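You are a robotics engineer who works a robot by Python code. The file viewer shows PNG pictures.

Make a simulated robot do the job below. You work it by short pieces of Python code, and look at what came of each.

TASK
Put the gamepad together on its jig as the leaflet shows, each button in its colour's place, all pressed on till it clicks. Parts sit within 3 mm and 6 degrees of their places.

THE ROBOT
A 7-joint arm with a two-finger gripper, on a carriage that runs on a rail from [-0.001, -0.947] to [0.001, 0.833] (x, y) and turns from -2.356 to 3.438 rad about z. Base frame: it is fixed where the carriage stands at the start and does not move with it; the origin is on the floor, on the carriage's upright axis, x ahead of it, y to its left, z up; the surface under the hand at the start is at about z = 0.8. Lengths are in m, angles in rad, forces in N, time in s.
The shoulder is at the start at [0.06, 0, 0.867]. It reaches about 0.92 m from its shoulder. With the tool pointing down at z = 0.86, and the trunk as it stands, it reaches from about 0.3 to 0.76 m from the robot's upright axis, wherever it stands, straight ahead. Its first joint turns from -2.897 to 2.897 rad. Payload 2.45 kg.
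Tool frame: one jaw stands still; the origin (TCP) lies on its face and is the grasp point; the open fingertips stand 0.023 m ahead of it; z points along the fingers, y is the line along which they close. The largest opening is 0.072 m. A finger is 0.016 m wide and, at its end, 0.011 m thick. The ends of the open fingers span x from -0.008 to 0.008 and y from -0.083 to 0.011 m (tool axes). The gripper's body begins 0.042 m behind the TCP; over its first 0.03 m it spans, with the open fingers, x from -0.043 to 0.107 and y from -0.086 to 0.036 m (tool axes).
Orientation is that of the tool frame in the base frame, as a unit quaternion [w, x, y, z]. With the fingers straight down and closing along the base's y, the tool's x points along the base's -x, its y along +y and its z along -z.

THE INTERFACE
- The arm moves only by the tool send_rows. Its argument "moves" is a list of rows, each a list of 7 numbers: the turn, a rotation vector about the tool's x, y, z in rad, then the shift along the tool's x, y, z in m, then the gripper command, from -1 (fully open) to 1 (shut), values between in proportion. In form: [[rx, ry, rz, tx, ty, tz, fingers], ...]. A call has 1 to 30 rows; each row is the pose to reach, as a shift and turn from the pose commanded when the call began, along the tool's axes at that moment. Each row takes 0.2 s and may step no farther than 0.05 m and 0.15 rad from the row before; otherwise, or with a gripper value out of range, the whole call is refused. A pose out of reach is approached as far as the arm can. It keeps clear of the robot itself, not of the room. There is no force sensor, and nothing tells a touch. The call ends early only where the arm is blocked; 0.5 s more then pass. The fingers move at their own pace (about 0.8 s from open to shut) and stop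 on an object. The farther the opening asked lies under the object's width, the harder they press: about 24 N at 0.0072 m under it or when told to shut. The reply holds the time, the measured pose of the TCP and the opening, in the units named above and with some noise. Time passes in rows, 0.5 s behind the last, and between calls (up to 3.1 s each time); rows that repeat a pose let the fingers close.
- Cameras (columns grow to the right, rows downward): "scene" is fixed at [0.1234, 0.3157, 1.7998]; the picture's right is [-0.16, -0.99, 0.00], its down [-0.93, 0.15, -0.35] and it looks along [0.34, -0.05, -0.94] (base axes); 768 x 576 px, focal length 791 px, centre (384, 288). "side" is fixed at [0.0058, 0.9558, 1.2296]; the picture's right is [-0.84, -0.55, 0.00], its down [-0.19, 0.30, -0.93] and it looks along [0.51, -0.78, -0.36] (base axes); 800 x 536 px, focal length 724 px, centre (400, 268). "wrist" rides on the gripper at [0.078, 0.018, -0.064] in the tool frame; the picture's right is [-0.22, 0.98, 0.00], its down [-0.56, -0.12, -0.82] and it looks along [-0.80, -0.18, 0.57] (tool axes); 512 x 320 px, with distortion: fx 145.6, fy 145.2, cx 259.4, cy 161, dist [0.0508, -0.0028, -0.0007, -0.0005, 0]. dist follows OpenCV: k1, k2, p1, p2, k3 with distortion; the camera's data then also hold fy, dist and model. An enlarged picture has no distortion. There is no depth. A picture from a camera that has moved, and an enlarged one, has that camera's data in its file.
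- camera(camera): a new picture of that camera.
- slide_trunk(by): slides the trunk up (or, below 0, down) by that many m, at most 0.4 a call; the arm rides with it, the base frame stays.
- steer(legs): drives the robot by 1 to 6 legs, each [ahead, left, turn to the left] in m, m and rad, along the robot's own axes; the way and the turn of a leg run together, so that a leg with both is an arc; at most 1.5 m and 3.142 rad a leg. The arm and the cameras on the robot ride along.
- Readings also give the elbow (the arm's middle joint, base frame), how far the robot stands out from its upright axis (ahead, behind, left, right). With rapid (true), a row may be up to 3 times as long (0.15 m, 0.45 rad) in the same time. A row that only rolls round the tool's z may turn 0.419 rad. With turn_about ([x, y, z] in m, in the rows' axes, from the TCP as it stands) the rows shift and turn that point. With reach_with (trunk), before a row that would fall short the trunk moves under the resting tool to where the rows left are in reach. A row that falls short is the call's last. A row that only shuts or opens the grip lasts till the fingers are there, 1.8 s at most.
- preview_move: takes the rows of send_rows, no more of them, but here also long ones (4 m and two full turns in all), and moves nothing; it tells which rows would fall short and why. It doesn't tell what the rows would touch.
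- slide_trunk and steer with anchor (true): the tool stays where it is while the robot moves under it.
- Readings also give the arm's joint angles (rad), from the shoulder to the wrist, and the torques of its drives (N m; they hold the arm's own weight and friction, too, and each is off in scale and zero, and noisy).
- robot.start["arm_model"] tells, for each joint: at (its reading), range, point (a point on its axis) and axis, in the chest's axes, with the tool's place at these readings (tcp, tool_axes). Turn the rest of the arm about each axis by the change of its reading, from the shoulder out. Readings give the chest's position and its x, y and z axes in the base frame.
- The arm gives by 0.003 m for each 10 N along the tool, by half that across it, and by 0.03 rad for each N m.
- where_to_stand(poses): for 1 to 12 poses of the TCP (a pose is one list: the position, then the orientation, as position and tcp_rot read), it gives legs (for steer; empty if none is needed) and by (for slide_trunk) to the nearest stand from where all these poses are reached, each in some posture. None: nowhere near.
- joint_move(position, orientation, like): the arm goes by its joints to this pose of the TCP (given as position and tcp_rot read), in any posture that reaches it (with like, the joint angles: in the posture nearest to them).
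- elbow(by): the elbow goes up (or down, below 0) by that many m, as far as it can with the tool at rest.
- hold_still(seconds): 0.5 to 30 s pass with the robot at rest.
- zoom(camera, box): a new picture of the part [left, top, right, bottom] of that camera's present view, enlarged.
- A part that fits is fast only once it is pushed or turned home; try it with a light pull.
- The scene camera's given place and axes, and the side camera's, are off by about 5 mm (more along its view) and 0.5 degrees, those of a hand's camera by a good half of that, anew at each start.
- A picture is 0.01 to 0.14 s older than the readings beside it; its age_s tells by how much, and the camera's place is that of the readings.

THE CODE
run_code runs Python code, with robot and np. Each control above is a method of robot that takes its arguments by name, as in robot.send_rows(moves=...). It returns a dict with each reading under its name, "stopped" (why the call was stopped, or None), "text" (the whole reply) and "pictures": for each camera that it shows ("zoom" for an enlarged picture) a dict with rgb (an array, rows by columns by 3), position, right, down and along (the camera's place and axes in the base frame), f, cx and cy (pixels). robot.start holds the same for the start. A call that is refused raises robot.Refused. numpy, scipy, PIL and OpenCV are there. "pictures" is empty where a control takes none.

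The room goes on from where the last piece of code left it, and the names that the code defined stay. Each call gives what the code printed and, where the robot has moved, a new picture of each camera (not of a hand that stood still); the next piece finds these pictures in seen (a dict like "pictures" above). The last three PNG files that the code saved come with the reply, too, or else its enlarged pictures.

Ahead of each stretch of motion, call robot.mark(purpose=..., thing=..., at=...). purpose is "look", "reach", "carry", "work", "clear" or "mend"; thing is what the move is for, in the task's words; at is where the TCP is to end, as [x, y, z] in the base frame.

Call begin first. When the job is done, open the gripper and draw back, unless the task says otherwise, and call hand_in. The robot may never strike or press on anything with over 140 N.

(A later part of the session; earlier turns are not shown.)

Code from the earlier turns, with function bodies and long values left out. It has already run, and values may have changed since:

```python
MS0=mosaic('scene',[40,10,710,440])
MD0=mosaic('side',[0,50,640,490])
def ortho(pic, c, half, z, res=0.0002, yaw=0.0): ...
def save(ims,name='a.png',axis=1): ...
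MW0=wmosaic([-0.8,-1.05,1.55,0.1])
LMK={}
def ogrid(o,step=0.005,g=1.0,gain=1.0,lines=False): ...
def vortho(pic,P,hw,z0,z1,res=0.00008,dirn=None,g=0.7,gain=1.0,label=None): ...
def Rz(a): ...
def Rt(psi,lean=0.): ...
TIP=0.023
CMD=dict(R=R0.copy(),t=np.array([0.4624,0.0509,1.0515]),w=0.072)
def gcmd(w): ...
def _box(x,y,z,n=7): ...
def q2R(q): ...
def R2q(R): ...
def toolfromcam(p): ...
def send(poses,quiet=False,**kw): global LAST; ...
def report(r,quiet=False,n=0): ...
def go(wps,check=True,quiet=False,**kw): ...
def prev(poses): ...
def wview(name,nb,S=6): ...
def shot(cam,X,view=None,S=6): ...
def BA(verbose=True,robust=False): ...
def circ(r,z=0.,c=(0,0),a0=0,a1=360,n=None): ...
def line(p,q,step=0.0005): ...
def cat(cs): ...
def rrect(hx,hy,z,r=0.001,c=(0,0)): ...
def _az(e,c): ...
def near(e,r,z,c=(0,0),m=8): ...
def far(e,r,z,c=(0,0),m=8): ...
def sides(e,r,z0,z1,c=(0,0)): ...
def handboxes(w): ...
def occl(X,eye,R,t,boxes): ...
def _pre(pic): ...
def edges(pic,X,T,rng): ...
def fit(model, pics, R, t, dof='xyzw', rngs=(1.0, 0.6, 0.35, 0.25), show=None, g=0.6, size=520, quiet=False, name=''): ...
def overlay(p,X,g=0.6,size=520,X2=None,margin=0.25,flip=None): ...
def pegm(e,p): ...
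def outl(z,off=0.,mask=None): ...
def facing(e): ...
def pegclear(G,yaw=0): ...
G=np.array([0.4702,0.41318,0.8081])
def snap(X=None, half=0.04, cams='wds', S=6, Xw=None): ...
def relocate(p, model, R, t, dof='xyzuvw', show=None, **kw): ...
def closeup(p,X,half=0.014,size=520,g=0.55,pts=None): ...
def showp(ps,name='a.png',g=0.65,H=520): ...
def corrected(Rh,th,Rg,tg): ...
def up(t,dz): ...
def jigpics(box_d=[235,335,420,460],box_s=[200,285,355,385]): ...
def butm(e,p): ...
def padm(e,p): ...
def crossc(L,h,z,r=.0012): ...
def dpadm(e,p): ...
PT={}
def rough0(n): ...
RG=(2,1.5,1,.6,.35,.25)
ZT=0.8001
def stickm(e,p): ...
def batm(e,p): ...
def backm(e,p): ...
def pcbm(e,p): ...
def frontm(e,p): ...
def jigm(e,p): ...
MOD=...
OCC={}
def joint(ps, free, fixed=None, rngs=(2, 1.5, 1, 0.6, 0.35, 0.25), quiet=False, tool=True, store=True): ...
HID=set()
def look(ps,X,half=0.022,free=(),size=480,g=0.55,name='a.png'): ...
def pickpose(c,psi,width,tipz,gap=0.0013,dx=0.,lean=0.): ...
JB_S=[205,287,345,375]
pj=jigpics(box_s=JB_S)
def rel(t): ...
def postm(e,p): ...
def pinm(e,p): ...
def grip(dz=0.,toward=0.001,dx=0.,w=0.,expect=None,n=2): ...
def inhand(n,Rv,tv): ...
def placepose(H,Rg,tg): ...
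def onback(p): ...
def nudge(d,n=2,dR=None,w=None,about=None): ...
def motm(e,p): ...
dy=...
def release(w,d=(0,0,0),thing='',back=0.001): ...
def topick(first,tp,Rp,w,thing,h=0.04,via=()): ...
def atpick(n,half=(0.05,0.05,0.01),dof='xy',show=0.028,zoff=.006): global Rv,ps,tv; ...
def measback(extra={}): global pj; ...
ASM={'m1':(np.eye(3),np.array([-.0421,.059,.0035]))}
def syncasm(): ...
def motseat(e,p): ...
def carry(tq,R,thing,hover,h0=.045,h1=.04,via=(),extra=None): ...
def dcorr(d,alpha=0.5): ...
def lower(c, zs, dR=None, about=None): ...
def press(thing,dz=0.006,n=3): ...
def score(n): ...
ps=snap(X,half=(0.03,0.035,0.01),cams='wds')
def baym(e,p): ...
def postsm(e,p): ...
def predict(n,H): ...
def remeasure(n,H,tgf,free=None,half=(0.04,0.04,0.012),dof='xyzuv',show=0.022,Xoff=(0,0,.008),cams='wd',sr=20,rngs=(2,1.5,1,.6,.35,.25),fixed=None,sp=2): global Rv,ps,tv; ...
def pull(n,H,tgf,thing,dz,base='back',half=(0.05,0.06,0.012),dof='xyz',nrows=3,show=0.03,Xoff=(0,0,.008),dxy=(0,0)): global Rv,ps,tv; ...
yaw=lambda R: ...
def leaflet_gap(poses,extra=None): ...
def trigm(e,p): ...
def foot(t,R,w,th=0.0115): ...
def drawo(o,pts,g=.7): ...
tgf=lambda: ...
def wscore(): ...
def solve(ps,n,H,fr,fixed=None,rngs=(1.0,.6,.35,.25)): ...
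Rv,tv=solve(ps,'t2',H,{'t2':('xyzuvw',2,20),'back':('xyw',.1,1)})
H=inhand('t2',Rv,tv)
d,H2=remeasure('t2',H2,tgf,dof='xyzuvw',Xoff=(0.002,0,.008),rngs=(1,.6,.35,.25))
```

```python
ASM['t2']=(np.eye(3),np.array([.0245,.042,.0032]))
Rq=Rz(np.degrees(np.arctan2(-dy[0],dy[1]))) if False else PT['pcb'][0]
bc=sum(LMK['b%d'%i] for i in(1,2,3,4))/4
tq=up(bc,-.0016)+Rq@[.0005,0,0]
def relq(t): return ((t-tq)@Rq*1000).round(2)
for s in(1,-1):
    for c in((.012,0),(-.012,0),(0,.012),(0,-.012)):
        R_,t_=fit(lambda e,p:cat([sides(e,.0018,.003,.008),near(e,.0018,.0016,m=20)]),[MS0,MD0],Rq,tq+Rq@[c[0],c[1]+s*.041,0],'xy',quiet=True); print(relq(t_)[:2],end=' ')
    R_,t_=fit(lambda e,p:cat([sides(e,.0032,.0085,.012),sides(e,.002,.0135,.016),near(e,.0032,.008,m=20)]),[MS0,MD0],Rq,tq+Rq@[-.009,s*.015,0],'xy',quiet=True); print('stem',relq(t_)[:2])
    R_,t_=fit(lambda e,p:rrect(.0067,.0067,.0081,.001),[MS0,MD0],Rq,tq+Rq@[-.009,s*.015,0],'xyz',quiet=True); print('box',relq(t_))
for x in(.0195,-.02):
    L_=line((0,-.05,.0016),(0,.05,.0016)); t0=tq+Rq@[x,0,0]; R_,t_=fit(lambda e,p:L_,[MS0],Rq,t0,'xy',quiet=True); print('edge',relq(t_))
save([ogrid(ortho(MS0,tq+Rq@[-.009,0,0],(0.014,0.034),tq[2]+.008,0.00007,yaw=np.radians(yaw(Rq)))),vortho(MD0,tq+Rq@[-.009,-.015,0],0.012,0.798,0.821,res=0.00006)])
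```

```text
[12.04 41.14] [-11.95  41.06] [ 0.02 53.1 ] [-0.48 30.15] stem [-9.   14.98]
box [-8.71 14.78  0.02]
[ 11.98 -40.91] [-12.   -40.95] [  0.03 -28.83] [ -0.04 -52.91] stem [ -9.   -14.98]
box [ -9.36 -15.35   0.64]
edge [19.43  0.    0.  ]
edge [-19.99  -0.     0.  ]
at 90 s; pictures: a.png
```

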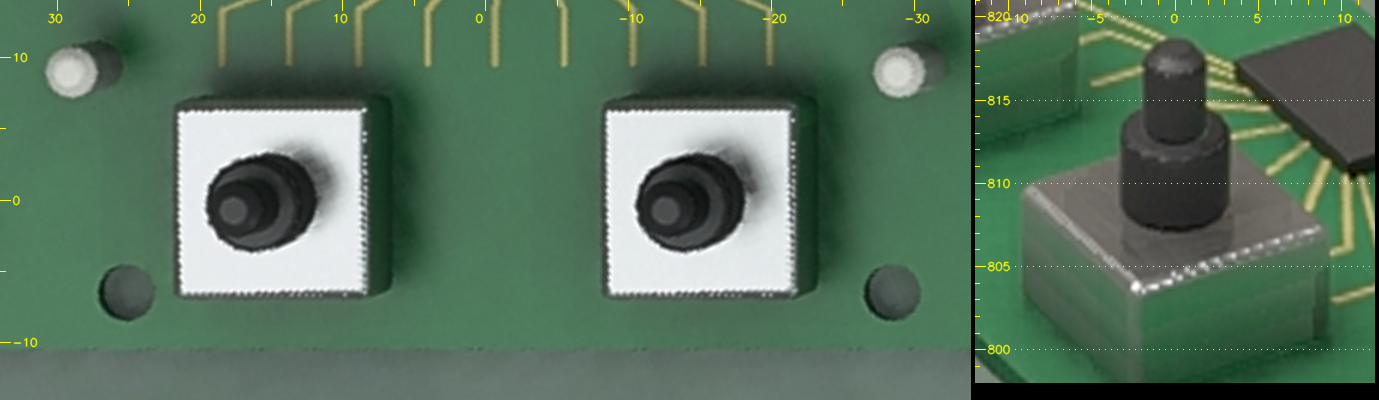

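```python
PINS=[(c[0],c[1]+s*.041) for s in(1,-1) for c in((.012,0),(-.012,0),(0,.012),(0,-.012))]
def pcbm(e,p):
    cs=[line((.0195,-.053,.0016),(.0195,.053,.0016)),line((-.02,-.068,.0016),(-.02,.068,.0016))]
    if not PCBON[0]: cs+=[circ(.002,.0016,(a,b*.027)) for a in(.015,-.016) for b in(-1,1)]*2
    for s in(-1,1): cs+=[sides(e,.0033,.009,.0127,(-.009,s*.015)),sides(e,.0019,.0137,.017,(-.009,s*.015)),near(e,.0033,.0086,(-.009,s*.015),m=20)]
    for c in PINS: cs.append(sides(e,.0018,.0045,.0085,c))
    cs.append(rrect(.0045,.007,.0031,.0003,(.0125,0)))
    return cat(cs)
PCBON=[False]; MOD['pcb']=pcbm
OCC['pcb']=[((-.02,.0195),(-.06,.06),(0,.0015)),((-.016,-.002),(.008,.022),(0,.0086)),((-.016,-.002),(-.022,-.008),(0,.0086))]
sh=[]; PT['pcb']=fit(pcbm,[MS0,MD0],Rq,tq,'xyzw',name='pcb',show=sh); Rq,tq=PT['pcb']
tp,Rp=pickpose(tq+Rq@[-.012,0,0],yaw(Rq)+180,0.044,ZT+0.0051,gap=.0016)
f=release(0.0235,(-0.0006,0.0008,-0.002),'trigger')
e=topick(f,tp,Rp,0.0485,'circuit board',h=0.04)
measback(); syncasm()
PT['t2']=fit(trigm,pj,*PT['t2'],'xyzw',name='t2'); print((PT['t2'][1]-onback((.0245,.042,.0031)))*1000)
def atpick(n,half=(0.05,0.05,0.01),dof='xy',show=0.028,zoff=.006,sp=.5,cams='wd'):
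    global ps,Rv,tv
    X=up(PT[n][1],zoff); ps=snap(X,half=half,cams=cams)
    solve(ps,None,None,{})
    Rv,tv=joint(ps,{n:(dof,sp,10)},rngs=(.7,.5,.35,.25)); print('inhand',(inhand(n,Rv,tv)[1]*1000).round(2),'tip above base',round((tv[2]-TIP-PT[n][1][2])*1000,2))
    look(ps,X,show,[n])
atpick('pcb',dof='xyw',show=.045)
```

```text
pcb t [372.31 232.51 800.14] ypr [-122.85    0.      0.  ] n [1095, 1061] med 0.042 inl 0.87 sd [0.02 0.02 0.02 0.35]
t 94.9 rows 18 cmd [359.2 254.8 828.1] read-cmd [0.7 0.  0.5] cam-cmd [0.7 0.3 1.4] rot [ 6.2  1.1 -3.1] [ 5.4  2.2 -2.2] w 0.0487
   q [-0.445  0.328  0.307  2.161 -0.354  0.78  -0.342] tau [ -0.45 -13.82   0.92  -3.85  -0.05   0.01   0.08] chest [ 0.0002 -0.0008  0.8678]
back t [470.77 413.17 808.1 ] ypr [-0.26  0.16  0.05] n [1977, 2050] med 0.084 inl 0.78 sd [0.02 0.03 0.03 0.35 0.56 0.38]
t2 t [495.49 454.94 811.16] ypr [0.26 0.16 0.05] n [201, 247] med 0.058 inl 0.92 sd [0.05 0.05 0.06 7.94]
[ 0.027  -0.1149 -0.0073]
tool [359.66 255.29 828.6 ] -cmd [0.46 0.5  0.5 ] -cam [-0.21  0.17 -0.87] rot-cmd [ 4.8  1.9 -1.4] sd [0.07 0.05 0.11] {'pcb': ['w:841/915'], 'jig': ['w:35/41']}
pcb [372.36 232.46 800.14] ypr [-122.84    0.      0.  ] sd [0.06 0.06 0.73] ['w:844/915', 'd:635/715']
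tool [359.7  255.25 828.59] -cmd [0.51 0.46 0.49] -cam [-0.16  0.13 -0.88] rot-cmd [ 4.6  1.9 -1.3] sd [0.09 0.08 0.11] {'jig': ['w:35/41']}
inhand [ 12.33 -23.12  28.32] tip above base 5.45
at 95 s; pictures: scene, wrist, side, a.png
```

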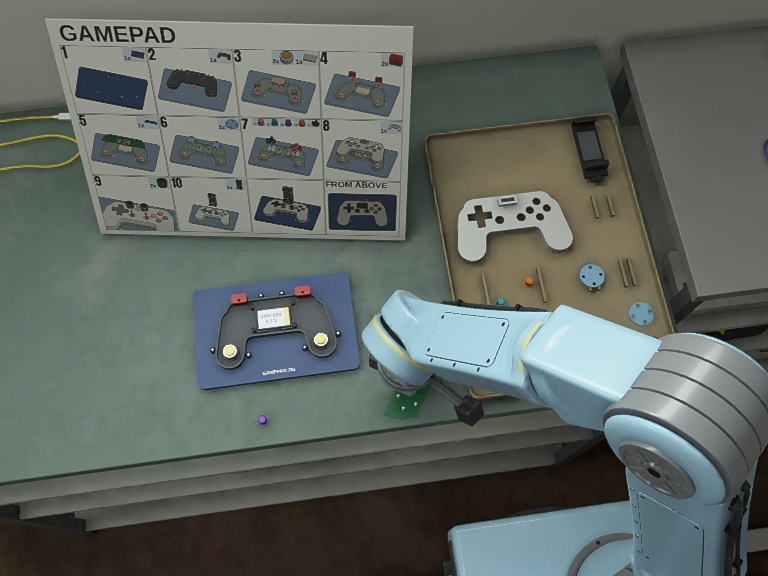

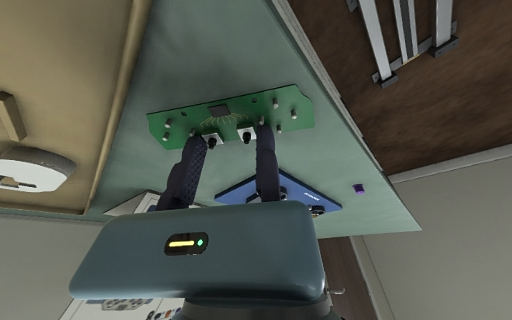

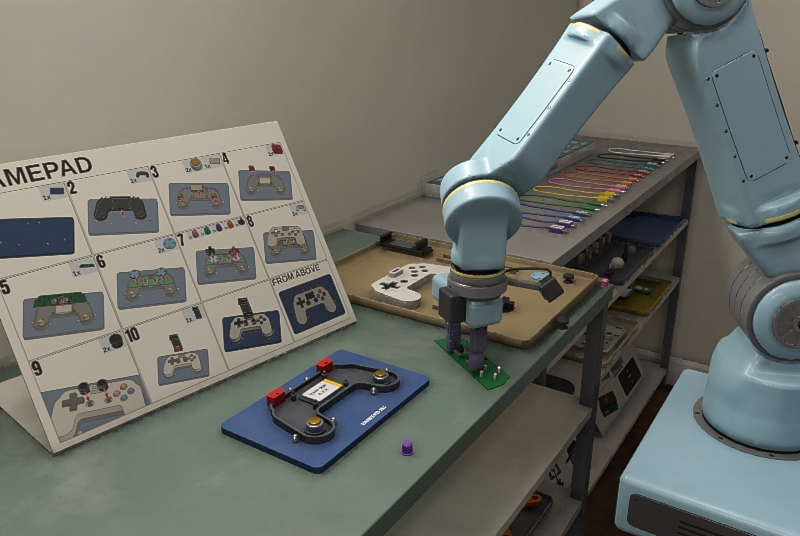

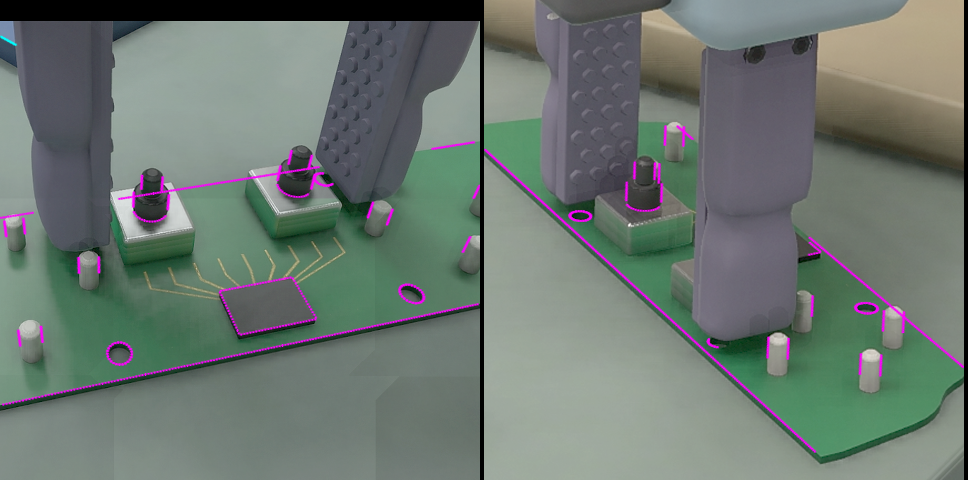

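```python
ASM['t2']=(PT['back'][0].T@PT['t2'][0],PT['back'][0].T@(PT['t2'][1]-PT['back'][1]))
H=inhand('pcb',Rv,tv)
grip(dz=-0.0002,toward=0.001,expect=0.044)
H=(Rt(180).T,np.array([H[1][0],-0.0215,0.0282]))
tgf=lambda:onback((0,0,.011))
Rg=Rz(yaw(PT['back'][0]))
tq,R=placepose(H,Rg,tgf())
carry(tq,R,'circuit board',0.0062,h0=.045,h1=.035)
d,H=remeasure('pcb',H,tgf,dof='xyzuvw',half=(0.045,0.07,0.008),show=.05,Xoff=(0.0,0,.004),cams='wds')
```

```text
t 95.7 rows 3 cmd [360.  254.2 827.9] read-cmd [-1.1  0.8  0.7] cam-cmd [0.8 0.6 0.2] rot [ 6.2  1.1 -3.1] [ 3.3  2.  -2.6] w 0.0429
   q [-0.445  0.33   0.307  2.159 -0.354  0.78  -0.342] tau [ -0.79 -14.48   0.95  -3.63  -0.07  -0.15   0.09] chest [ 0.0001 -0.0008  0.8678]
t 101.2 rows 26 cmd [458.6 391.1 853.4] read-cmd [-0.1  0.1 -1.1] cam-cmd [-0.1  1.7  1.2] rot [-2.   4.   4.5] [-0.7  2.1  3.5] w 0.0429
   q [-0.354  0.71   0.689  1.524 -0.843  1.281 -2.342] tau [ -0.06 -21.01   4.73  -4.56   0.19  -0.18   0.13] chest [ 0.0001 -0.0008  0.8678]
pcb [470.53 414.28 824.48] ypr [0.11 0.12 0.07] sd [0.03 0.04 0.03 0.74 1.48 0.6 ] ['w:837/897', 'd:675/741', 's:36/41']
back [470.76 413.15 808.1 ] ypr [-0.26  0.16  0.05] sd [0.02 0.03 0.46] ['w:1006/1274', 'd:1035/1422', 's:871/1231']
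tool [458.06 392.98 853.09] -cmd [-0.51  1.87 -0.31] -cam [-0.42  0.15 -1.46] rot-cmd [-2.7  3.4  5.4] sd [0.03 0.03 0.04] {'m2': ['w:55/77'], 't1': ['w:241/242'], 't2': ['w:206/257'], 'jig': ['w:621/937']}
OFF [-0.26  1.14  5.37] inhand [ 12.59 -21.36  28.51]
at 101 s; pictures: scene, wrist, side, a.png
```

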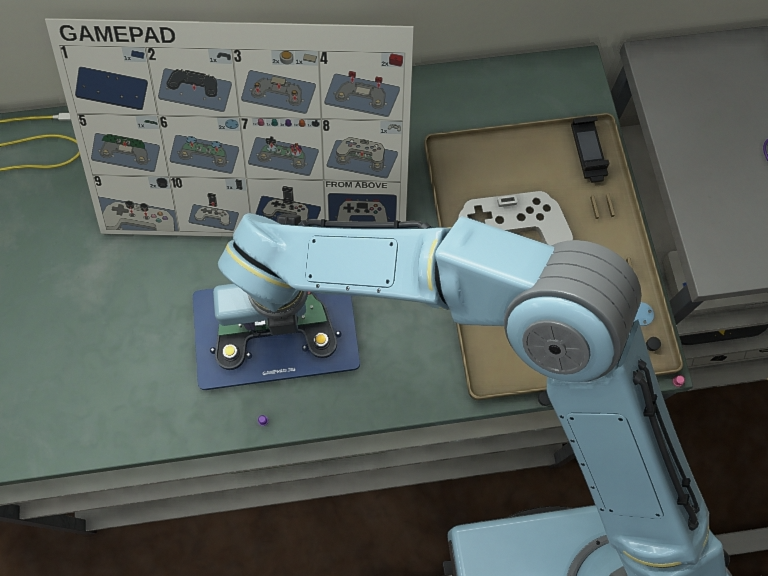

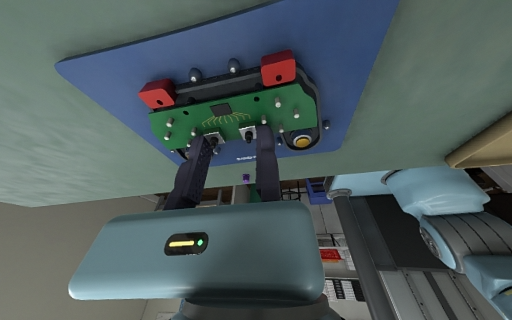

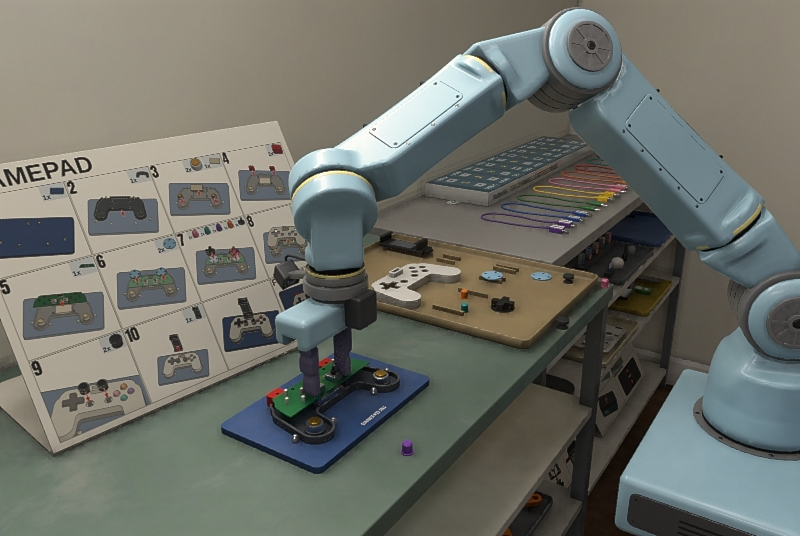

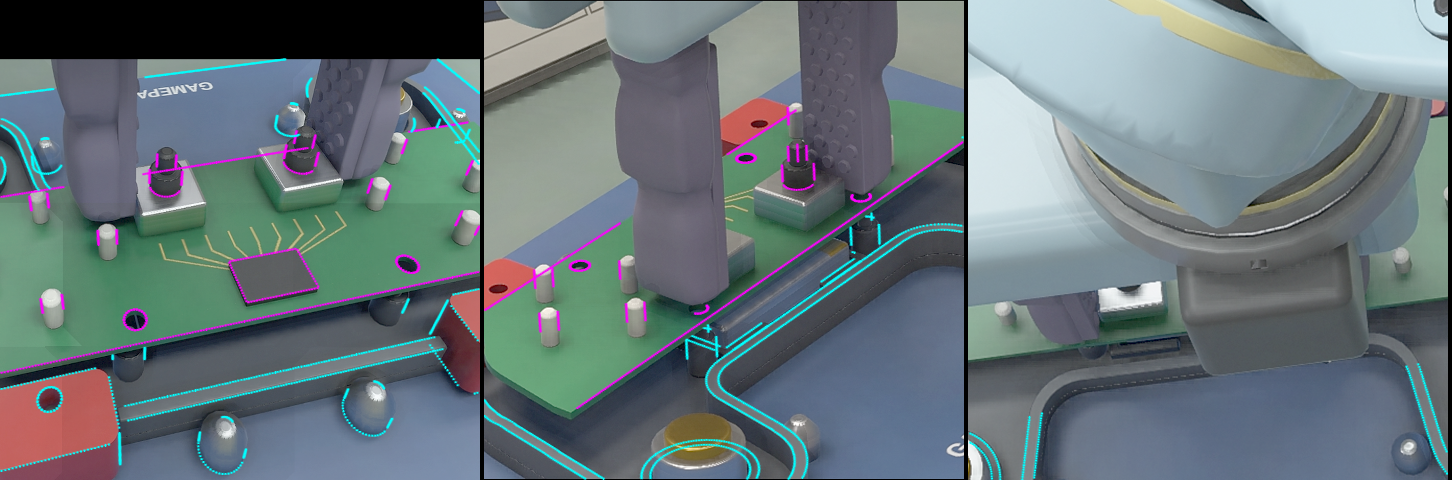

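```python
lower([0.0002,-0.00095],[-0.1,-1.3,-2.7,-4.1,-5.4],dR=Rz(-0.3),about=PT['pcb'][1])
PCBON[0]=True
d,H2=remeasure('pcb',H,tgf,dof='xyzuvw',half=(0.045,0.07,0.008),show=.05,Xoff=(0.0,0,.004),rngs=(1,.6,.35,.25))
```

```text
t 102.4 rows 5 cmd [458.6 390.2 848. ] read-cmd [-0.  -1.1  2.5] cam-cmd [-0.7  1.   3.5] rot [ 6.  -4.   1.8] [ 4.1 -4.4  0.1] w 0.0429
   q [-0.349  0.707  0.689  1.539 -0.84   1.257 -2.323] tau [  0.85 -18.08   3.08  -2.82   0.13   0.44   0.11] chest [-0.0001 -0.0008  0.8679]
pcb [470.58 412.1  822.65] ypr [-0.37 -0.23  0.31] sd [0.03 0.04 0.03 0.81 1.74 0.68] ['w:732/797', 'd:554/587']
back [470.77 413.12 808.1 ] ypr [-0.26  0.16  0.05] sd [0.03 0.04 0.72] ['w:934/1328', 'd:980/1391']
tool [457.79 390.77 851.11] -cmd [-0.86  0.55  3.1 ] -cam [-0.16 -0.45 -0.43] rot-cmd [ 1.4 -0.5  2.4] sd [0.03 0.03 0.04] {'m2': ['w:55/77'], 't1': ['w:228/242'], 't2': ['w:211/257'], 'jig': ['w:643/979']}
OFF [-0.22 -1.01  3.54] inhand [ 12.61 -21.38  28.5 ]
at 102 s; pictures: scene, wrist, side, a.png
```

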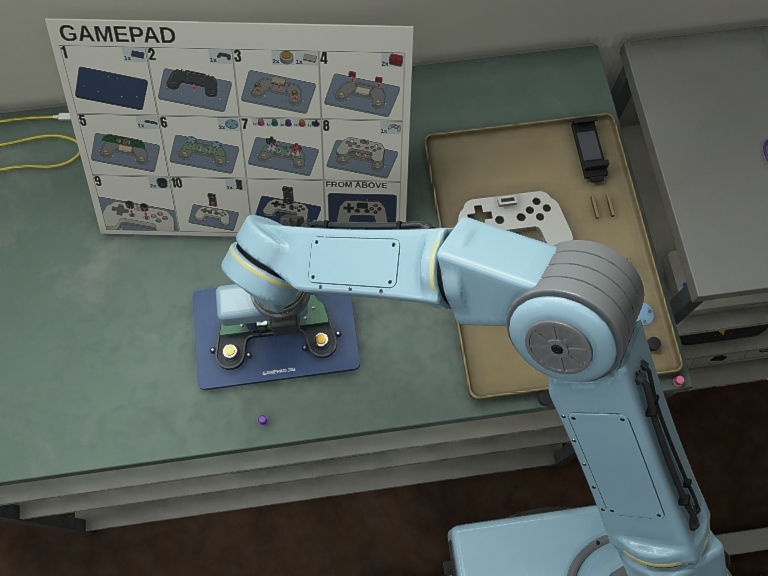

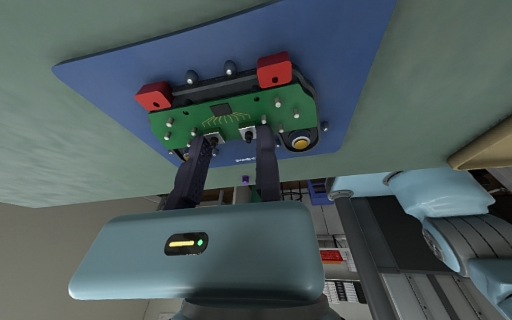

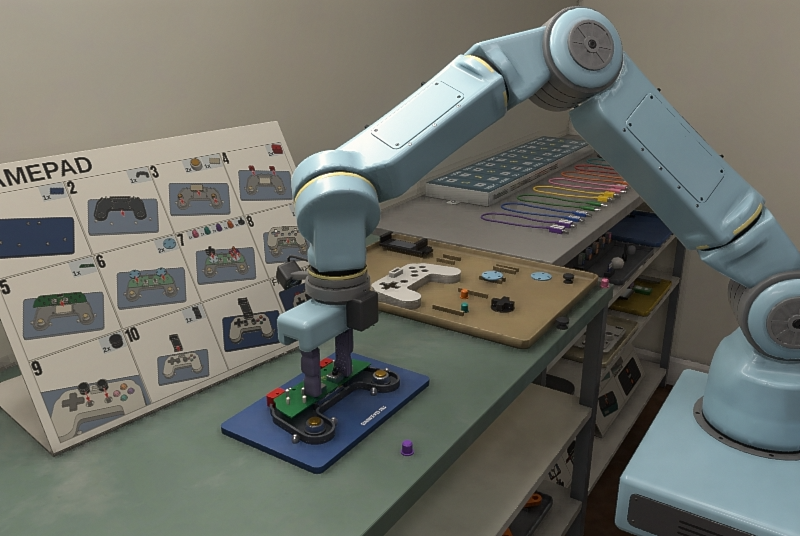

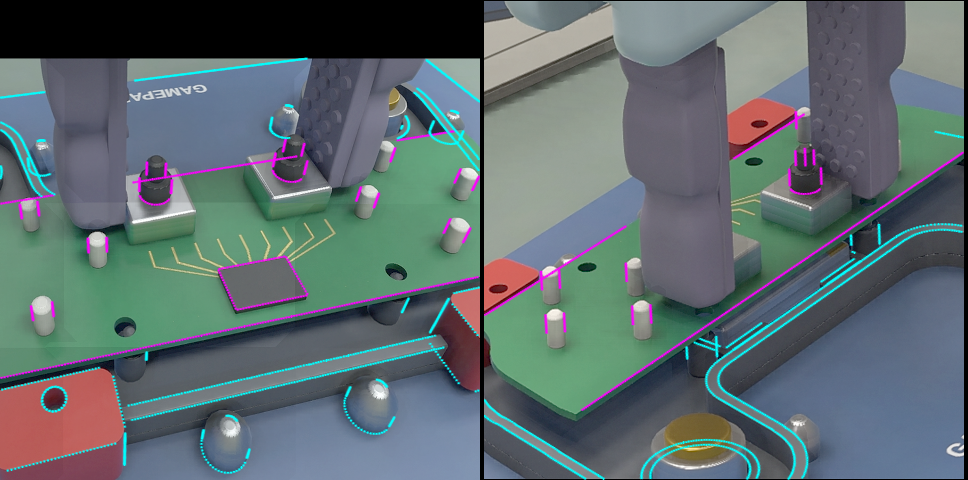

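```python
OFF=np.array([-0.00045,0.00055,0.0002])
robot.mark(purpose='mend',thing='circuit board',at=list(CMD['t']+[0,.001,0]))
t0=CMD['t'];R=CMD['R']
send([(t0+[0.0001,0.0008,0.0026],R,0.),(t0+[0.0001,0.0010,0.0018],R,0.),(t0+[0.0001,0.001,0.0005],R,0.),(t0+[0.0001,0.001,-0.0007],R,0.)])
d,H2=remeasure('pcb',H,tgf,dof='xyzuvw',half=(0.045,0.07,0.008),show=.05,Xoff=(0.0,0,.004),rngs=(1,.6,.35,.25))
```

```text
t 103.5 rows 4 cmd [458.7 391.2 847.3] read-cmd [-1.2 -0.9  0.2] cam-cmd [-0.6  0.7  0.1] rot [-2.   2.   1.8] [-1.   1.8  0.3] w 0.0429
   q [-0.354  0.714  0.686  1.536 -0.841  1.262 -2.325] tau [ -0.52 -20.22   4.97  -4.07   0.24  -0.36   0.12] chest [-0.     -0.0009  0.8678]
pcb [470.74 412.67 819.18] ypr [-0.35  0.08  0.05] sd [0.03 0.05 0.03 0.89 1.79 0.77] ['w:660/797', 'd:561/587']
back [470.73 412.65 808.1 ] ypr [-0.31  0.16  0.05] sd [0.03 0.04 0.72] ['w:1107/1368', 'd:1028/1513']
tool [458.17 391.5  847.91] -cmd [-0.58  0.27  0.6 ] -cam [ 0.01 -0.48  0.48] rot-cmd [-3.7  2.7  3.4] sd [0.04 0.04 0.05] {'m2': ['w:26/77'], 't1': ['w:116/242'], 't2': ['w:148/257'], 'jig': ['w:641/986']}
OFF [-0.02  0.02  0.07] inhand [ 12.52 -21.36  28.61]
at 103 s; pictures: scene, wrist, side, a.png
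```

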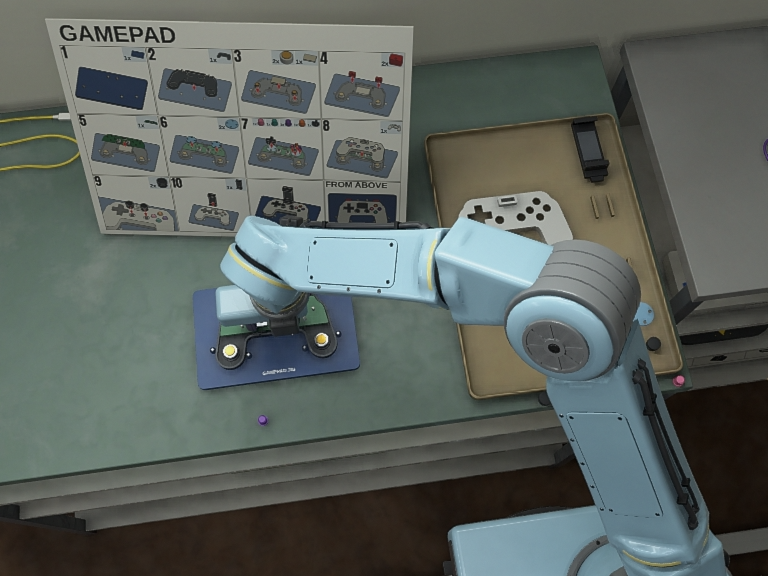

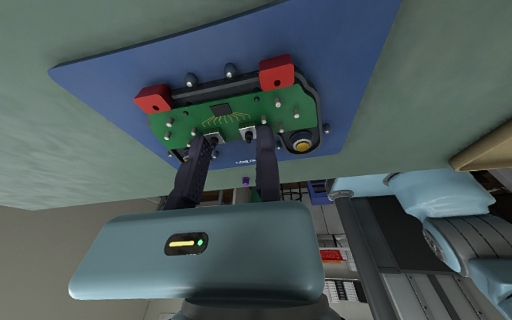

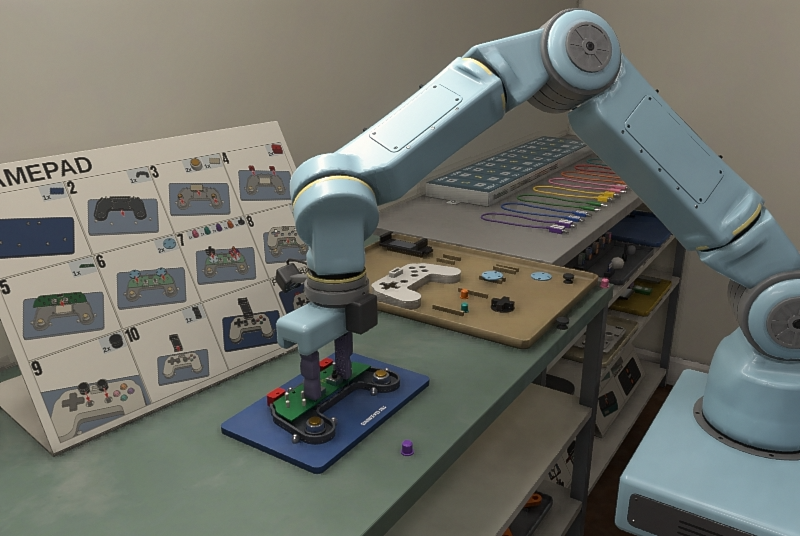

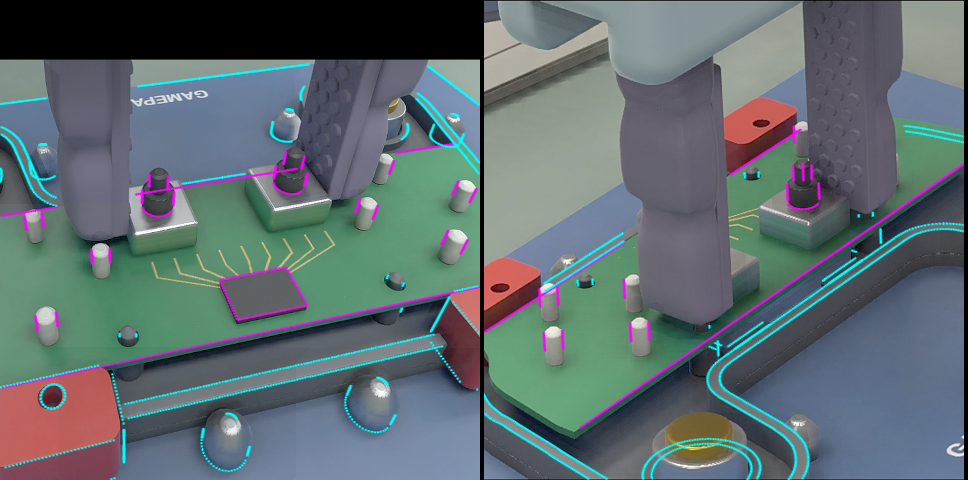

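```python
backfull=lambda e,p:cat([backm(e,p),baym(e,p),postsm(e,p)])
def asm_model(e,p):
    parts=[('back',backfull(e,p))]
    for n,(R,t) in ASM.items():
        if n in GONE: continue
        P,T=MOD[n]((e-t)@R,p); parts.append((n,(P@R.T+t,T@R.T)))
    out=[]
    for n,(P,T) in parts:
        k=np.ones(len(P),bool)
        for m,(R,t) in ASM.items():
            if m!=n and m in OCC: k&=~occl(P,e,R,t,OCC[m])
        out.append((P[k],T[k]))
    return cat(out)
GONE={'bat'}; MOD['back']=asm_model; HID|=set(ASM)
def addasm(n,R=None,t=None):
    if R is None: R,t=PT['back'][0].T@PT[n][0],PT['back'][0].T@(PT[n][1]-PT['back'][1])
    ASM[n]=(R,np.array(t,float)); HID.add(n)
press('circuit board',0.007)
d,H2=remeasure('pcb',H2,tgf,dof='xyzuvw',half=(0.045,0.07,0.008),show=.05,Xoff=(0.0,0,.004),rngs=(1,.6,.35,.25))
pull('pcb',H2,tgf,'circuit board',(tv[2]-CMD['t'][2])+0.0018,dof='xyzuvw',show=.05)
```

```text
t 104.3 rows 3 cmd [458.7 391.2 840.3] read-cmd [-1.3 -1.   6.8] cam-cmd [-0.8  1.1  7.5] rot [ 6.  -2.  -0.2] [ 5.8 -1.5 -0.9] w 0.0429
   q [-0.351  0.714  0.688  1.541 -0.84   1.248 -2.318] tau [  0.14 -12.63   2.14  -2.52  -0.15  -0.63   0.07] chest [ 0.0006 -0.0006  0.8678]
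pcb [470.7  412.62 819.22] ypr [-0.39  0.01  0.04] sd [0.03 0.05 0.03 0.87 1.75 0.76] ['w:677/797', 'd:561/587']
back [470.63 412.68 808.1 ] ypr [-0.37  0.16  0.05] sd [0.03 0.03 0.5 ] ['w:1576/1944', 'd:1305/1904']
tool [457.89 391.28 847.43] -cmd [-0.86  0.05  7.12] -cam [-0.1  -1.03 -0.37] rot-cmd [ 5.5 -1.8  1.8] sd [0.04 0.04 0.04] {'jig': ['w:681/984']}
OFF [ 0.04 -0.05  0.12] inhand [ 12.6  -21.29  28.34]
t 105.2 rows 3 cmd [458.7 391.2 849.2] read-cmd [-0.9 -1.  -1.5] cam-cmd [-0.3  0.  -0.9] rot [4.  2.  3.8] [1.1 2.4 3.4] w 0.0429
   q [-0.351  0.714  0.688  1.536 -0.84   1.262 -2.33 ] tau [  0.   -21.13   3.82  -5.01  -0.33  -0.37   0.15] chest [-0.0009 -0.0005  0.8676]
pcb [470.71 412.73 819.78] ypr [-0.24  0.21 -0.26] sd [0.03 0.05 0.03 0.83 1.67 0.75] ['w:635/796', 'd:534/587']
back [470.62 412.67 808.62] ypr [-0.14  0.17 -0.31] sd [0.03 0.04 0.03 0.54 0.8  0.49] ['w:1314/1715', 'd:1075/1790']
tool [457.91 391.54 847.89] -cmd [-0.84  0.32 -1.34] -cam [-0.55  0.28 -0.42] rot-cmd [0.1 2.7 4.5] sd [0.02 0.04 0.06] {'jig': ['w:804/934'], 'purple': ['w:40/81']}
hand rose 0.46 part rose 0.56 part-seat before [ 0.04 -0.05  0.12] after [0.06 0.   0.16]
at 105 s; pictures: scene, wrist, side, a.png
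```

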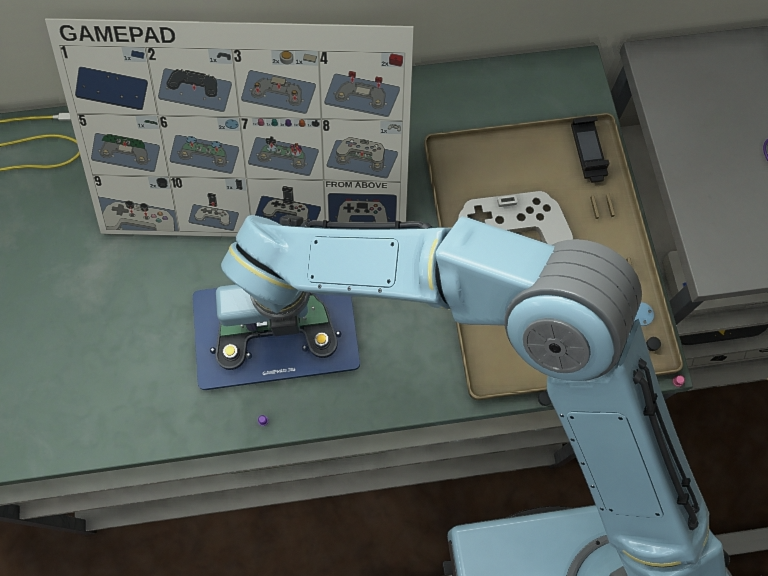

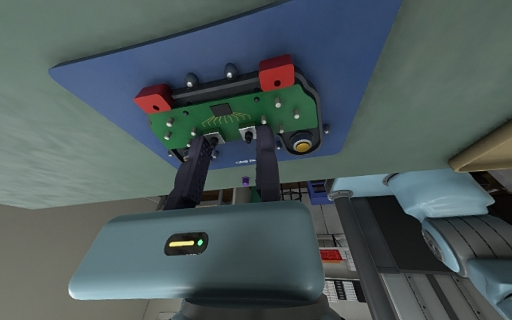

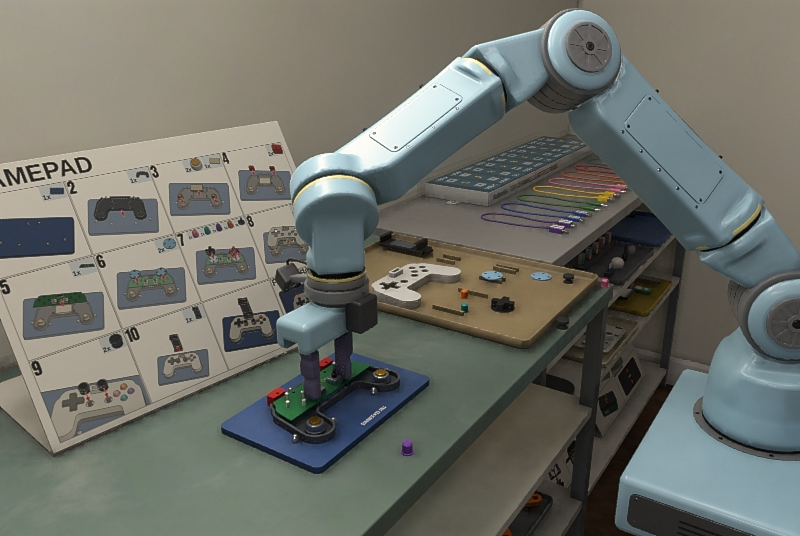

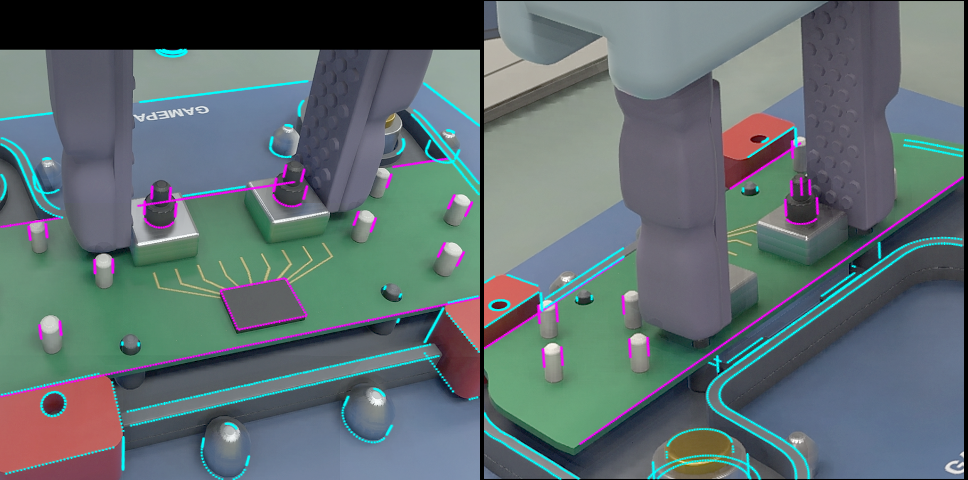

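```python
addasm('pcb',np.eye(3),(0,0,.0111))
PADT=0.0023
def padm(e,p):
    return cat([circ(.0163,PADT),near(e,.0163,0,m=20)]+[circ(.0024,PADT,c) for c in((.012,0),(-.012,0),(0,.012),(0,-.012))]*2)
MOD['p1']=MOD['p2']=padm
for n in('p1','p2'): PT[n]=fit(padm,[MS0,MD0,MW0],PT[n][0],up(PT[n][1],-.0003),'xyzw',name=n)
OFFT=np.array([0.0002,0.0007,0.0])
def pickpose(c,psi,width,tipz,gap=0.0015,dx=0.):
    R=Rt(psi); return np.array([c[0],c[1],tipz+TIP])+R[:,1]*(width/2+gap)+R[:,0]*dx-OFFT,R
tp,Rp=pickpose(PT['p1'][1],180,0.0326,PT['p1'][1][2]+0.0004,gap=.0018)
t=CMD['t']; print(prev([(up(t,.04),CMD['R'],.04),(up(tp,.04),Rt(180),.04),(tp,Rp,.04)]))
```

```text
p1 t [469.8  -16.33 811.37] ypr [-0.  0.  0.] n [391, 523, 474] med 0.063 inl 0.85 sd [0.02 0.03 0.04 1.99]
p2 t [409.84 -71.29 804.35] ypr [8.74 0.   0.  ] n [516, 523, 426] med 0.056 inl 0.94 sd [0.02 0.03 0.04 1.42]
every row is in reach
at 105 s; pictures: scene, wrist, side
```

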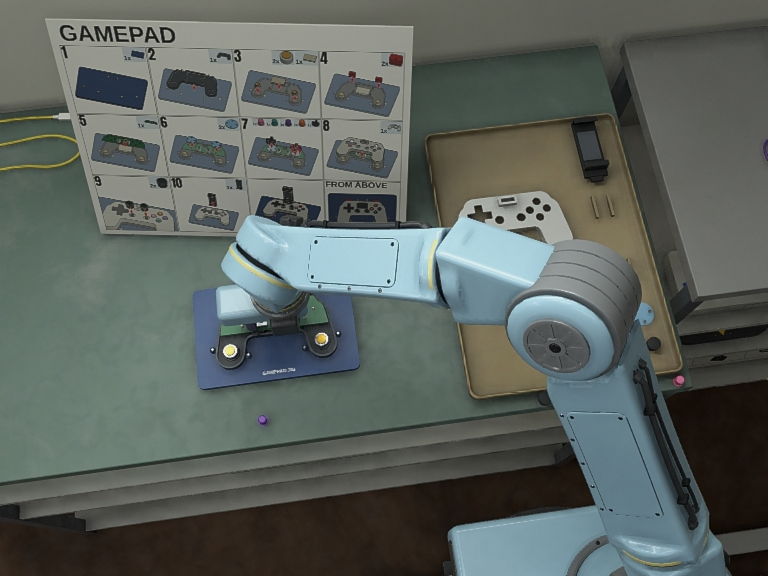

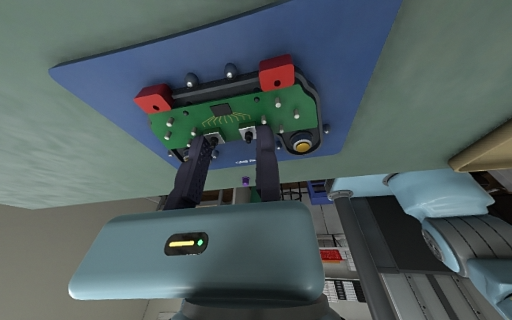

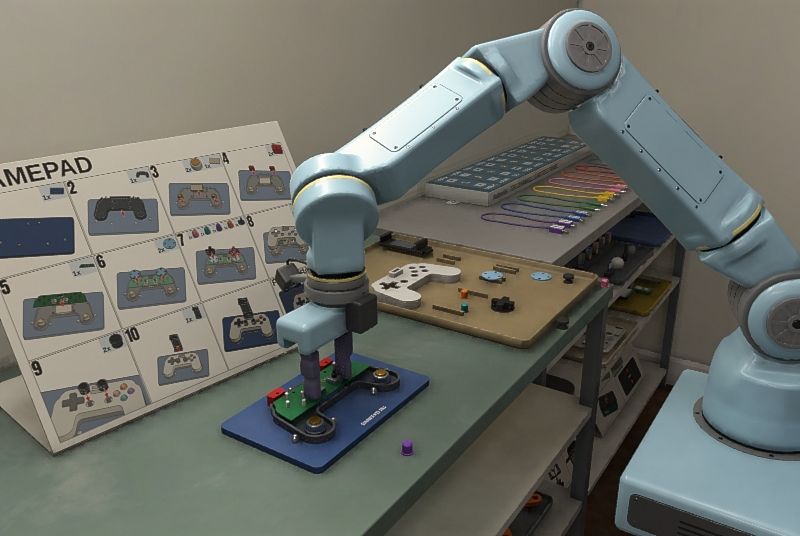

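```python
tp,Rp=pickpose(PT['p1'][1],90,0.0326,PT['p1'][1][2]+0.0005,gap=.0018)
f=release(0.0475,(0,0.0002,-0.0018),'circuit board')
e=topick(f,tp,Rp,0.0375,'rubber pad',h=0.04)
def measback():
    global pj
    pj=jigpics(box_s=JB_S); PT['back']=fit(MOD['back'],pj,Rz(yaw(PT['back'][0])),np.r_[PT['back'][1][:2],.8081],'xyzuvw',name='back',rngs=(1.5,1,.6,.35,.25)); syncasm()
measback()
Rq,tq=fit(pcbm,pj,*PT['pcb'],'xyzuvw',name='pcb'); print((tq-PT['pcb'][1])*1000)
atpick('p1',dof='xyw',show=.035,zoff=.002)
```

```text
t 110.5 rows 22 cmd [451.5 -17.  834.9] read-cmd [ 0.7 -1.3  0.2] cam-cmd [ 0.  -1.2  0.3] rot [-0.  -2.8  0. ] [ 1.  -1.1 -0.8] w 0.038
   q [ 0.328  0.318  0.337  2.155 -0.368  0.803 -1.663] tau [ -0.21 -13.84   0.93  -3.88   0.16  -0.22   0.1 ] chest [-0.0009 -0.0006  0.8679]
back t [470.76 413.07 808.11] ypr [-0.16  0.12  0.05] n [3273, 3617] med 0.078 inl 0.79 sd [0.02 0.02 0.02 0.33 0.47 0.27]
pcb t [470.81 413.01 819.19] ypr [-0.15  0.02  0.02] n [869, 893] med 0.047 inl 0.91 sd [0.02 0.03 0.04 0.92 1.2  0.65]
[ 0.0216 -0.0427 -0.022 ]
tool [451.75 -16.88 835.11] -cmd [0.25 0.15 0.24] -cam [ 0.22  1.37 -0.09] rot-cmd [ 0.3  0.4 -1.5] sd [0.05 0.09 0.11] {'orange': ['w:30/53'], 'dpad': ['w:27/45'], 'p1': ['w:490/490'], 'p2': ['w:26/28'], 'front': ['w:232/249']}
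p1 [469.76 -16.36 811.37] ypr [-0.04  0.    0.  ] sd [0.06 0.07 3.92] ['w:490/490', 'd:358/460']
tool [451.72 -16.9  835.1 ] -cmd [0.23 0.13 0.23] -cam [ 0.19  1.35 -0.1 ] rot-cmd [ 0.3  0.3 -1.4] sd [0.07 0.11 0.11] {'orange': ['w:31/53'], 'dpad': ['w:31/45'], 'p2': ['w:26/28'], 'front': ['w:232/249']}
inhand [ -0.55 -18.05  23.73] tip above base 0.73
at 111 s; pictures: scene, wrist, side, a.png
```

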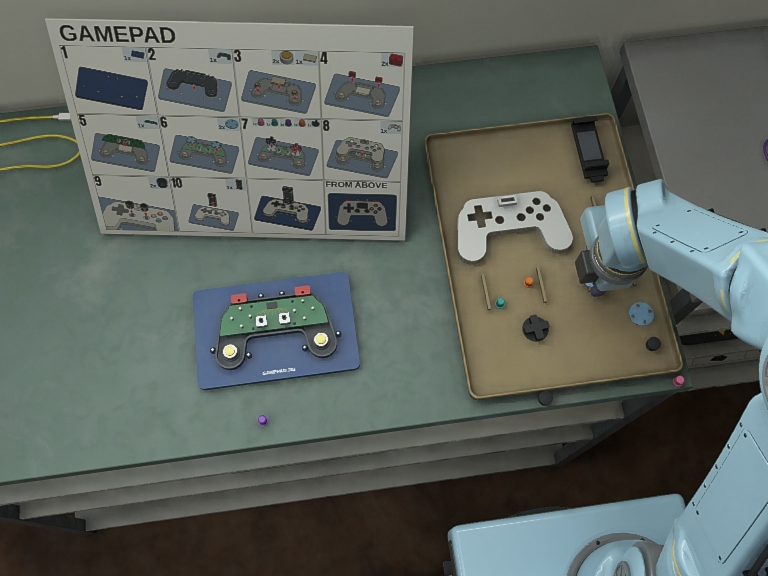

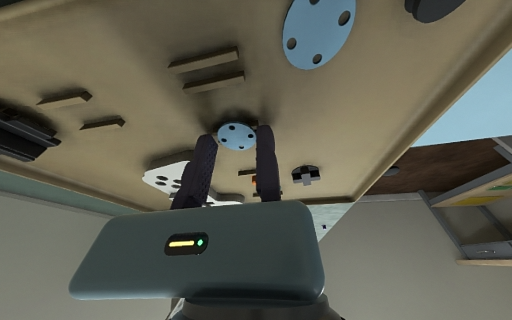

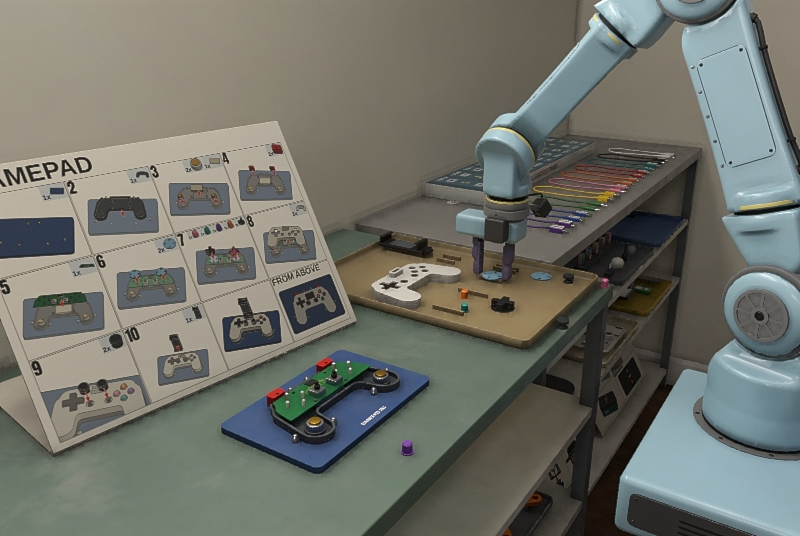

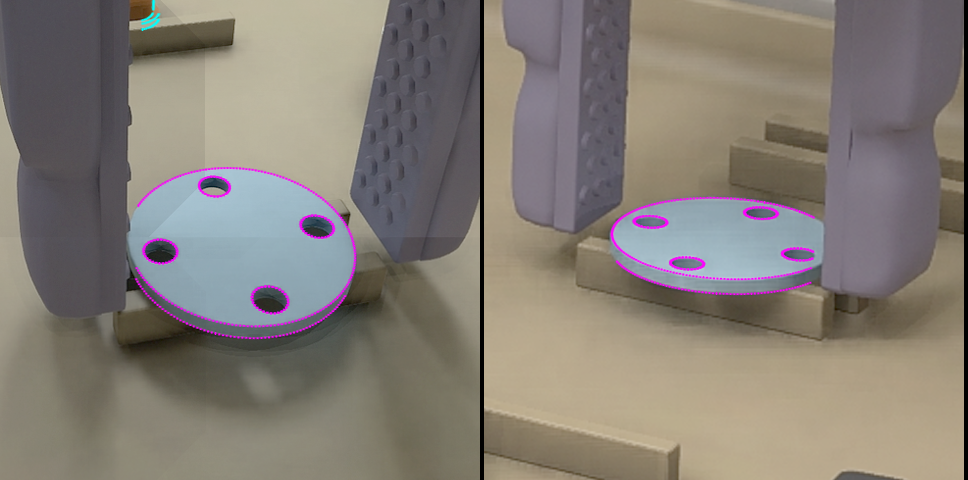

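```python
H=inhand('p1',Rv,tv)
grip(dz=-0.0003,toward=0.0013,dx=-0.0004,w=0.0288,expect=0.0326)
H=(Rt(90).T,np.array([-0.0002,-0.0157,0.0235]))
tgf=lambda:onback((0,-.041,.0127))
tq,R=placepose(H,Rz(yaw(PT['back'][0])),tgf())
carry(tq,R,'rubber pad',0.0098,h0=.045,h1=.04)
d,H=remeasure('p1',H,tgf,dof='xyzuvw',show=.028,Xoff=(0,0,.008))
```

```text
t 111.4 rows 3 cmd [452.8 -16.6 834.6] read-cmd [ 0.3 -1.7  0.1] cam-cmd [-0.3  0.2 -0.4] rot [ 1.4 -4.2  0. ] [ 0.6 -4.4 -0.5] w 0.0321
   q [ 0.326  0.319  0.337  2.152 -0.37   0.803 -1.66 ] tau [ -0.41 -13.18   1.02  -3.45   0.1    0.01   0.05] chest [-0.001  -0.0006  0.868 ]
t 115.7 rows 20 cmd [455.4 371.3 853.9] read-cmd [-0.  -1.4  0.2] cam-cmd [-0.9 -0.9 -1.2] rot [-0.  -2.8  2.8] [ 0.6 -1.3  0.5] w 0.0321
   q [-0.463  0.609  0.438  1.602 -0.613  1.166 -0.895] tau [ -0.19 -20.19   2.86  -4.9    0.    -0.13   0.07] chest [-0.0008 -0.0006  0.8679]
p1 [470.81 370.   829.46] ypr [-0.18  0.07  0.02] sd [0.06 0.06 0.05 3.32 4.24 4.38] ['w:432/440', 'd:285/329']
back [470.76 413.09 808.11] ypr [-0.13  0.12  0.05] sd [0.02 0.04 0.59] ['w:959/1468', 'd:1999/2495']
tool [455.07 370.31 853.18] -cmd [-0.35 -1.04 -0.7 ] -cam [ 0.52 -0.09  0.51] rot-cmd [1.7 1.5 0.6] sd [0.06 0.07 0.11] {'jig': ['w:202/275']}
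OFF [ 0.11 -2.08  8.68] inhand [  0.32 -15.77  23.7 ]
at 116 s; pictures: scene, wrist, side, a.png
```

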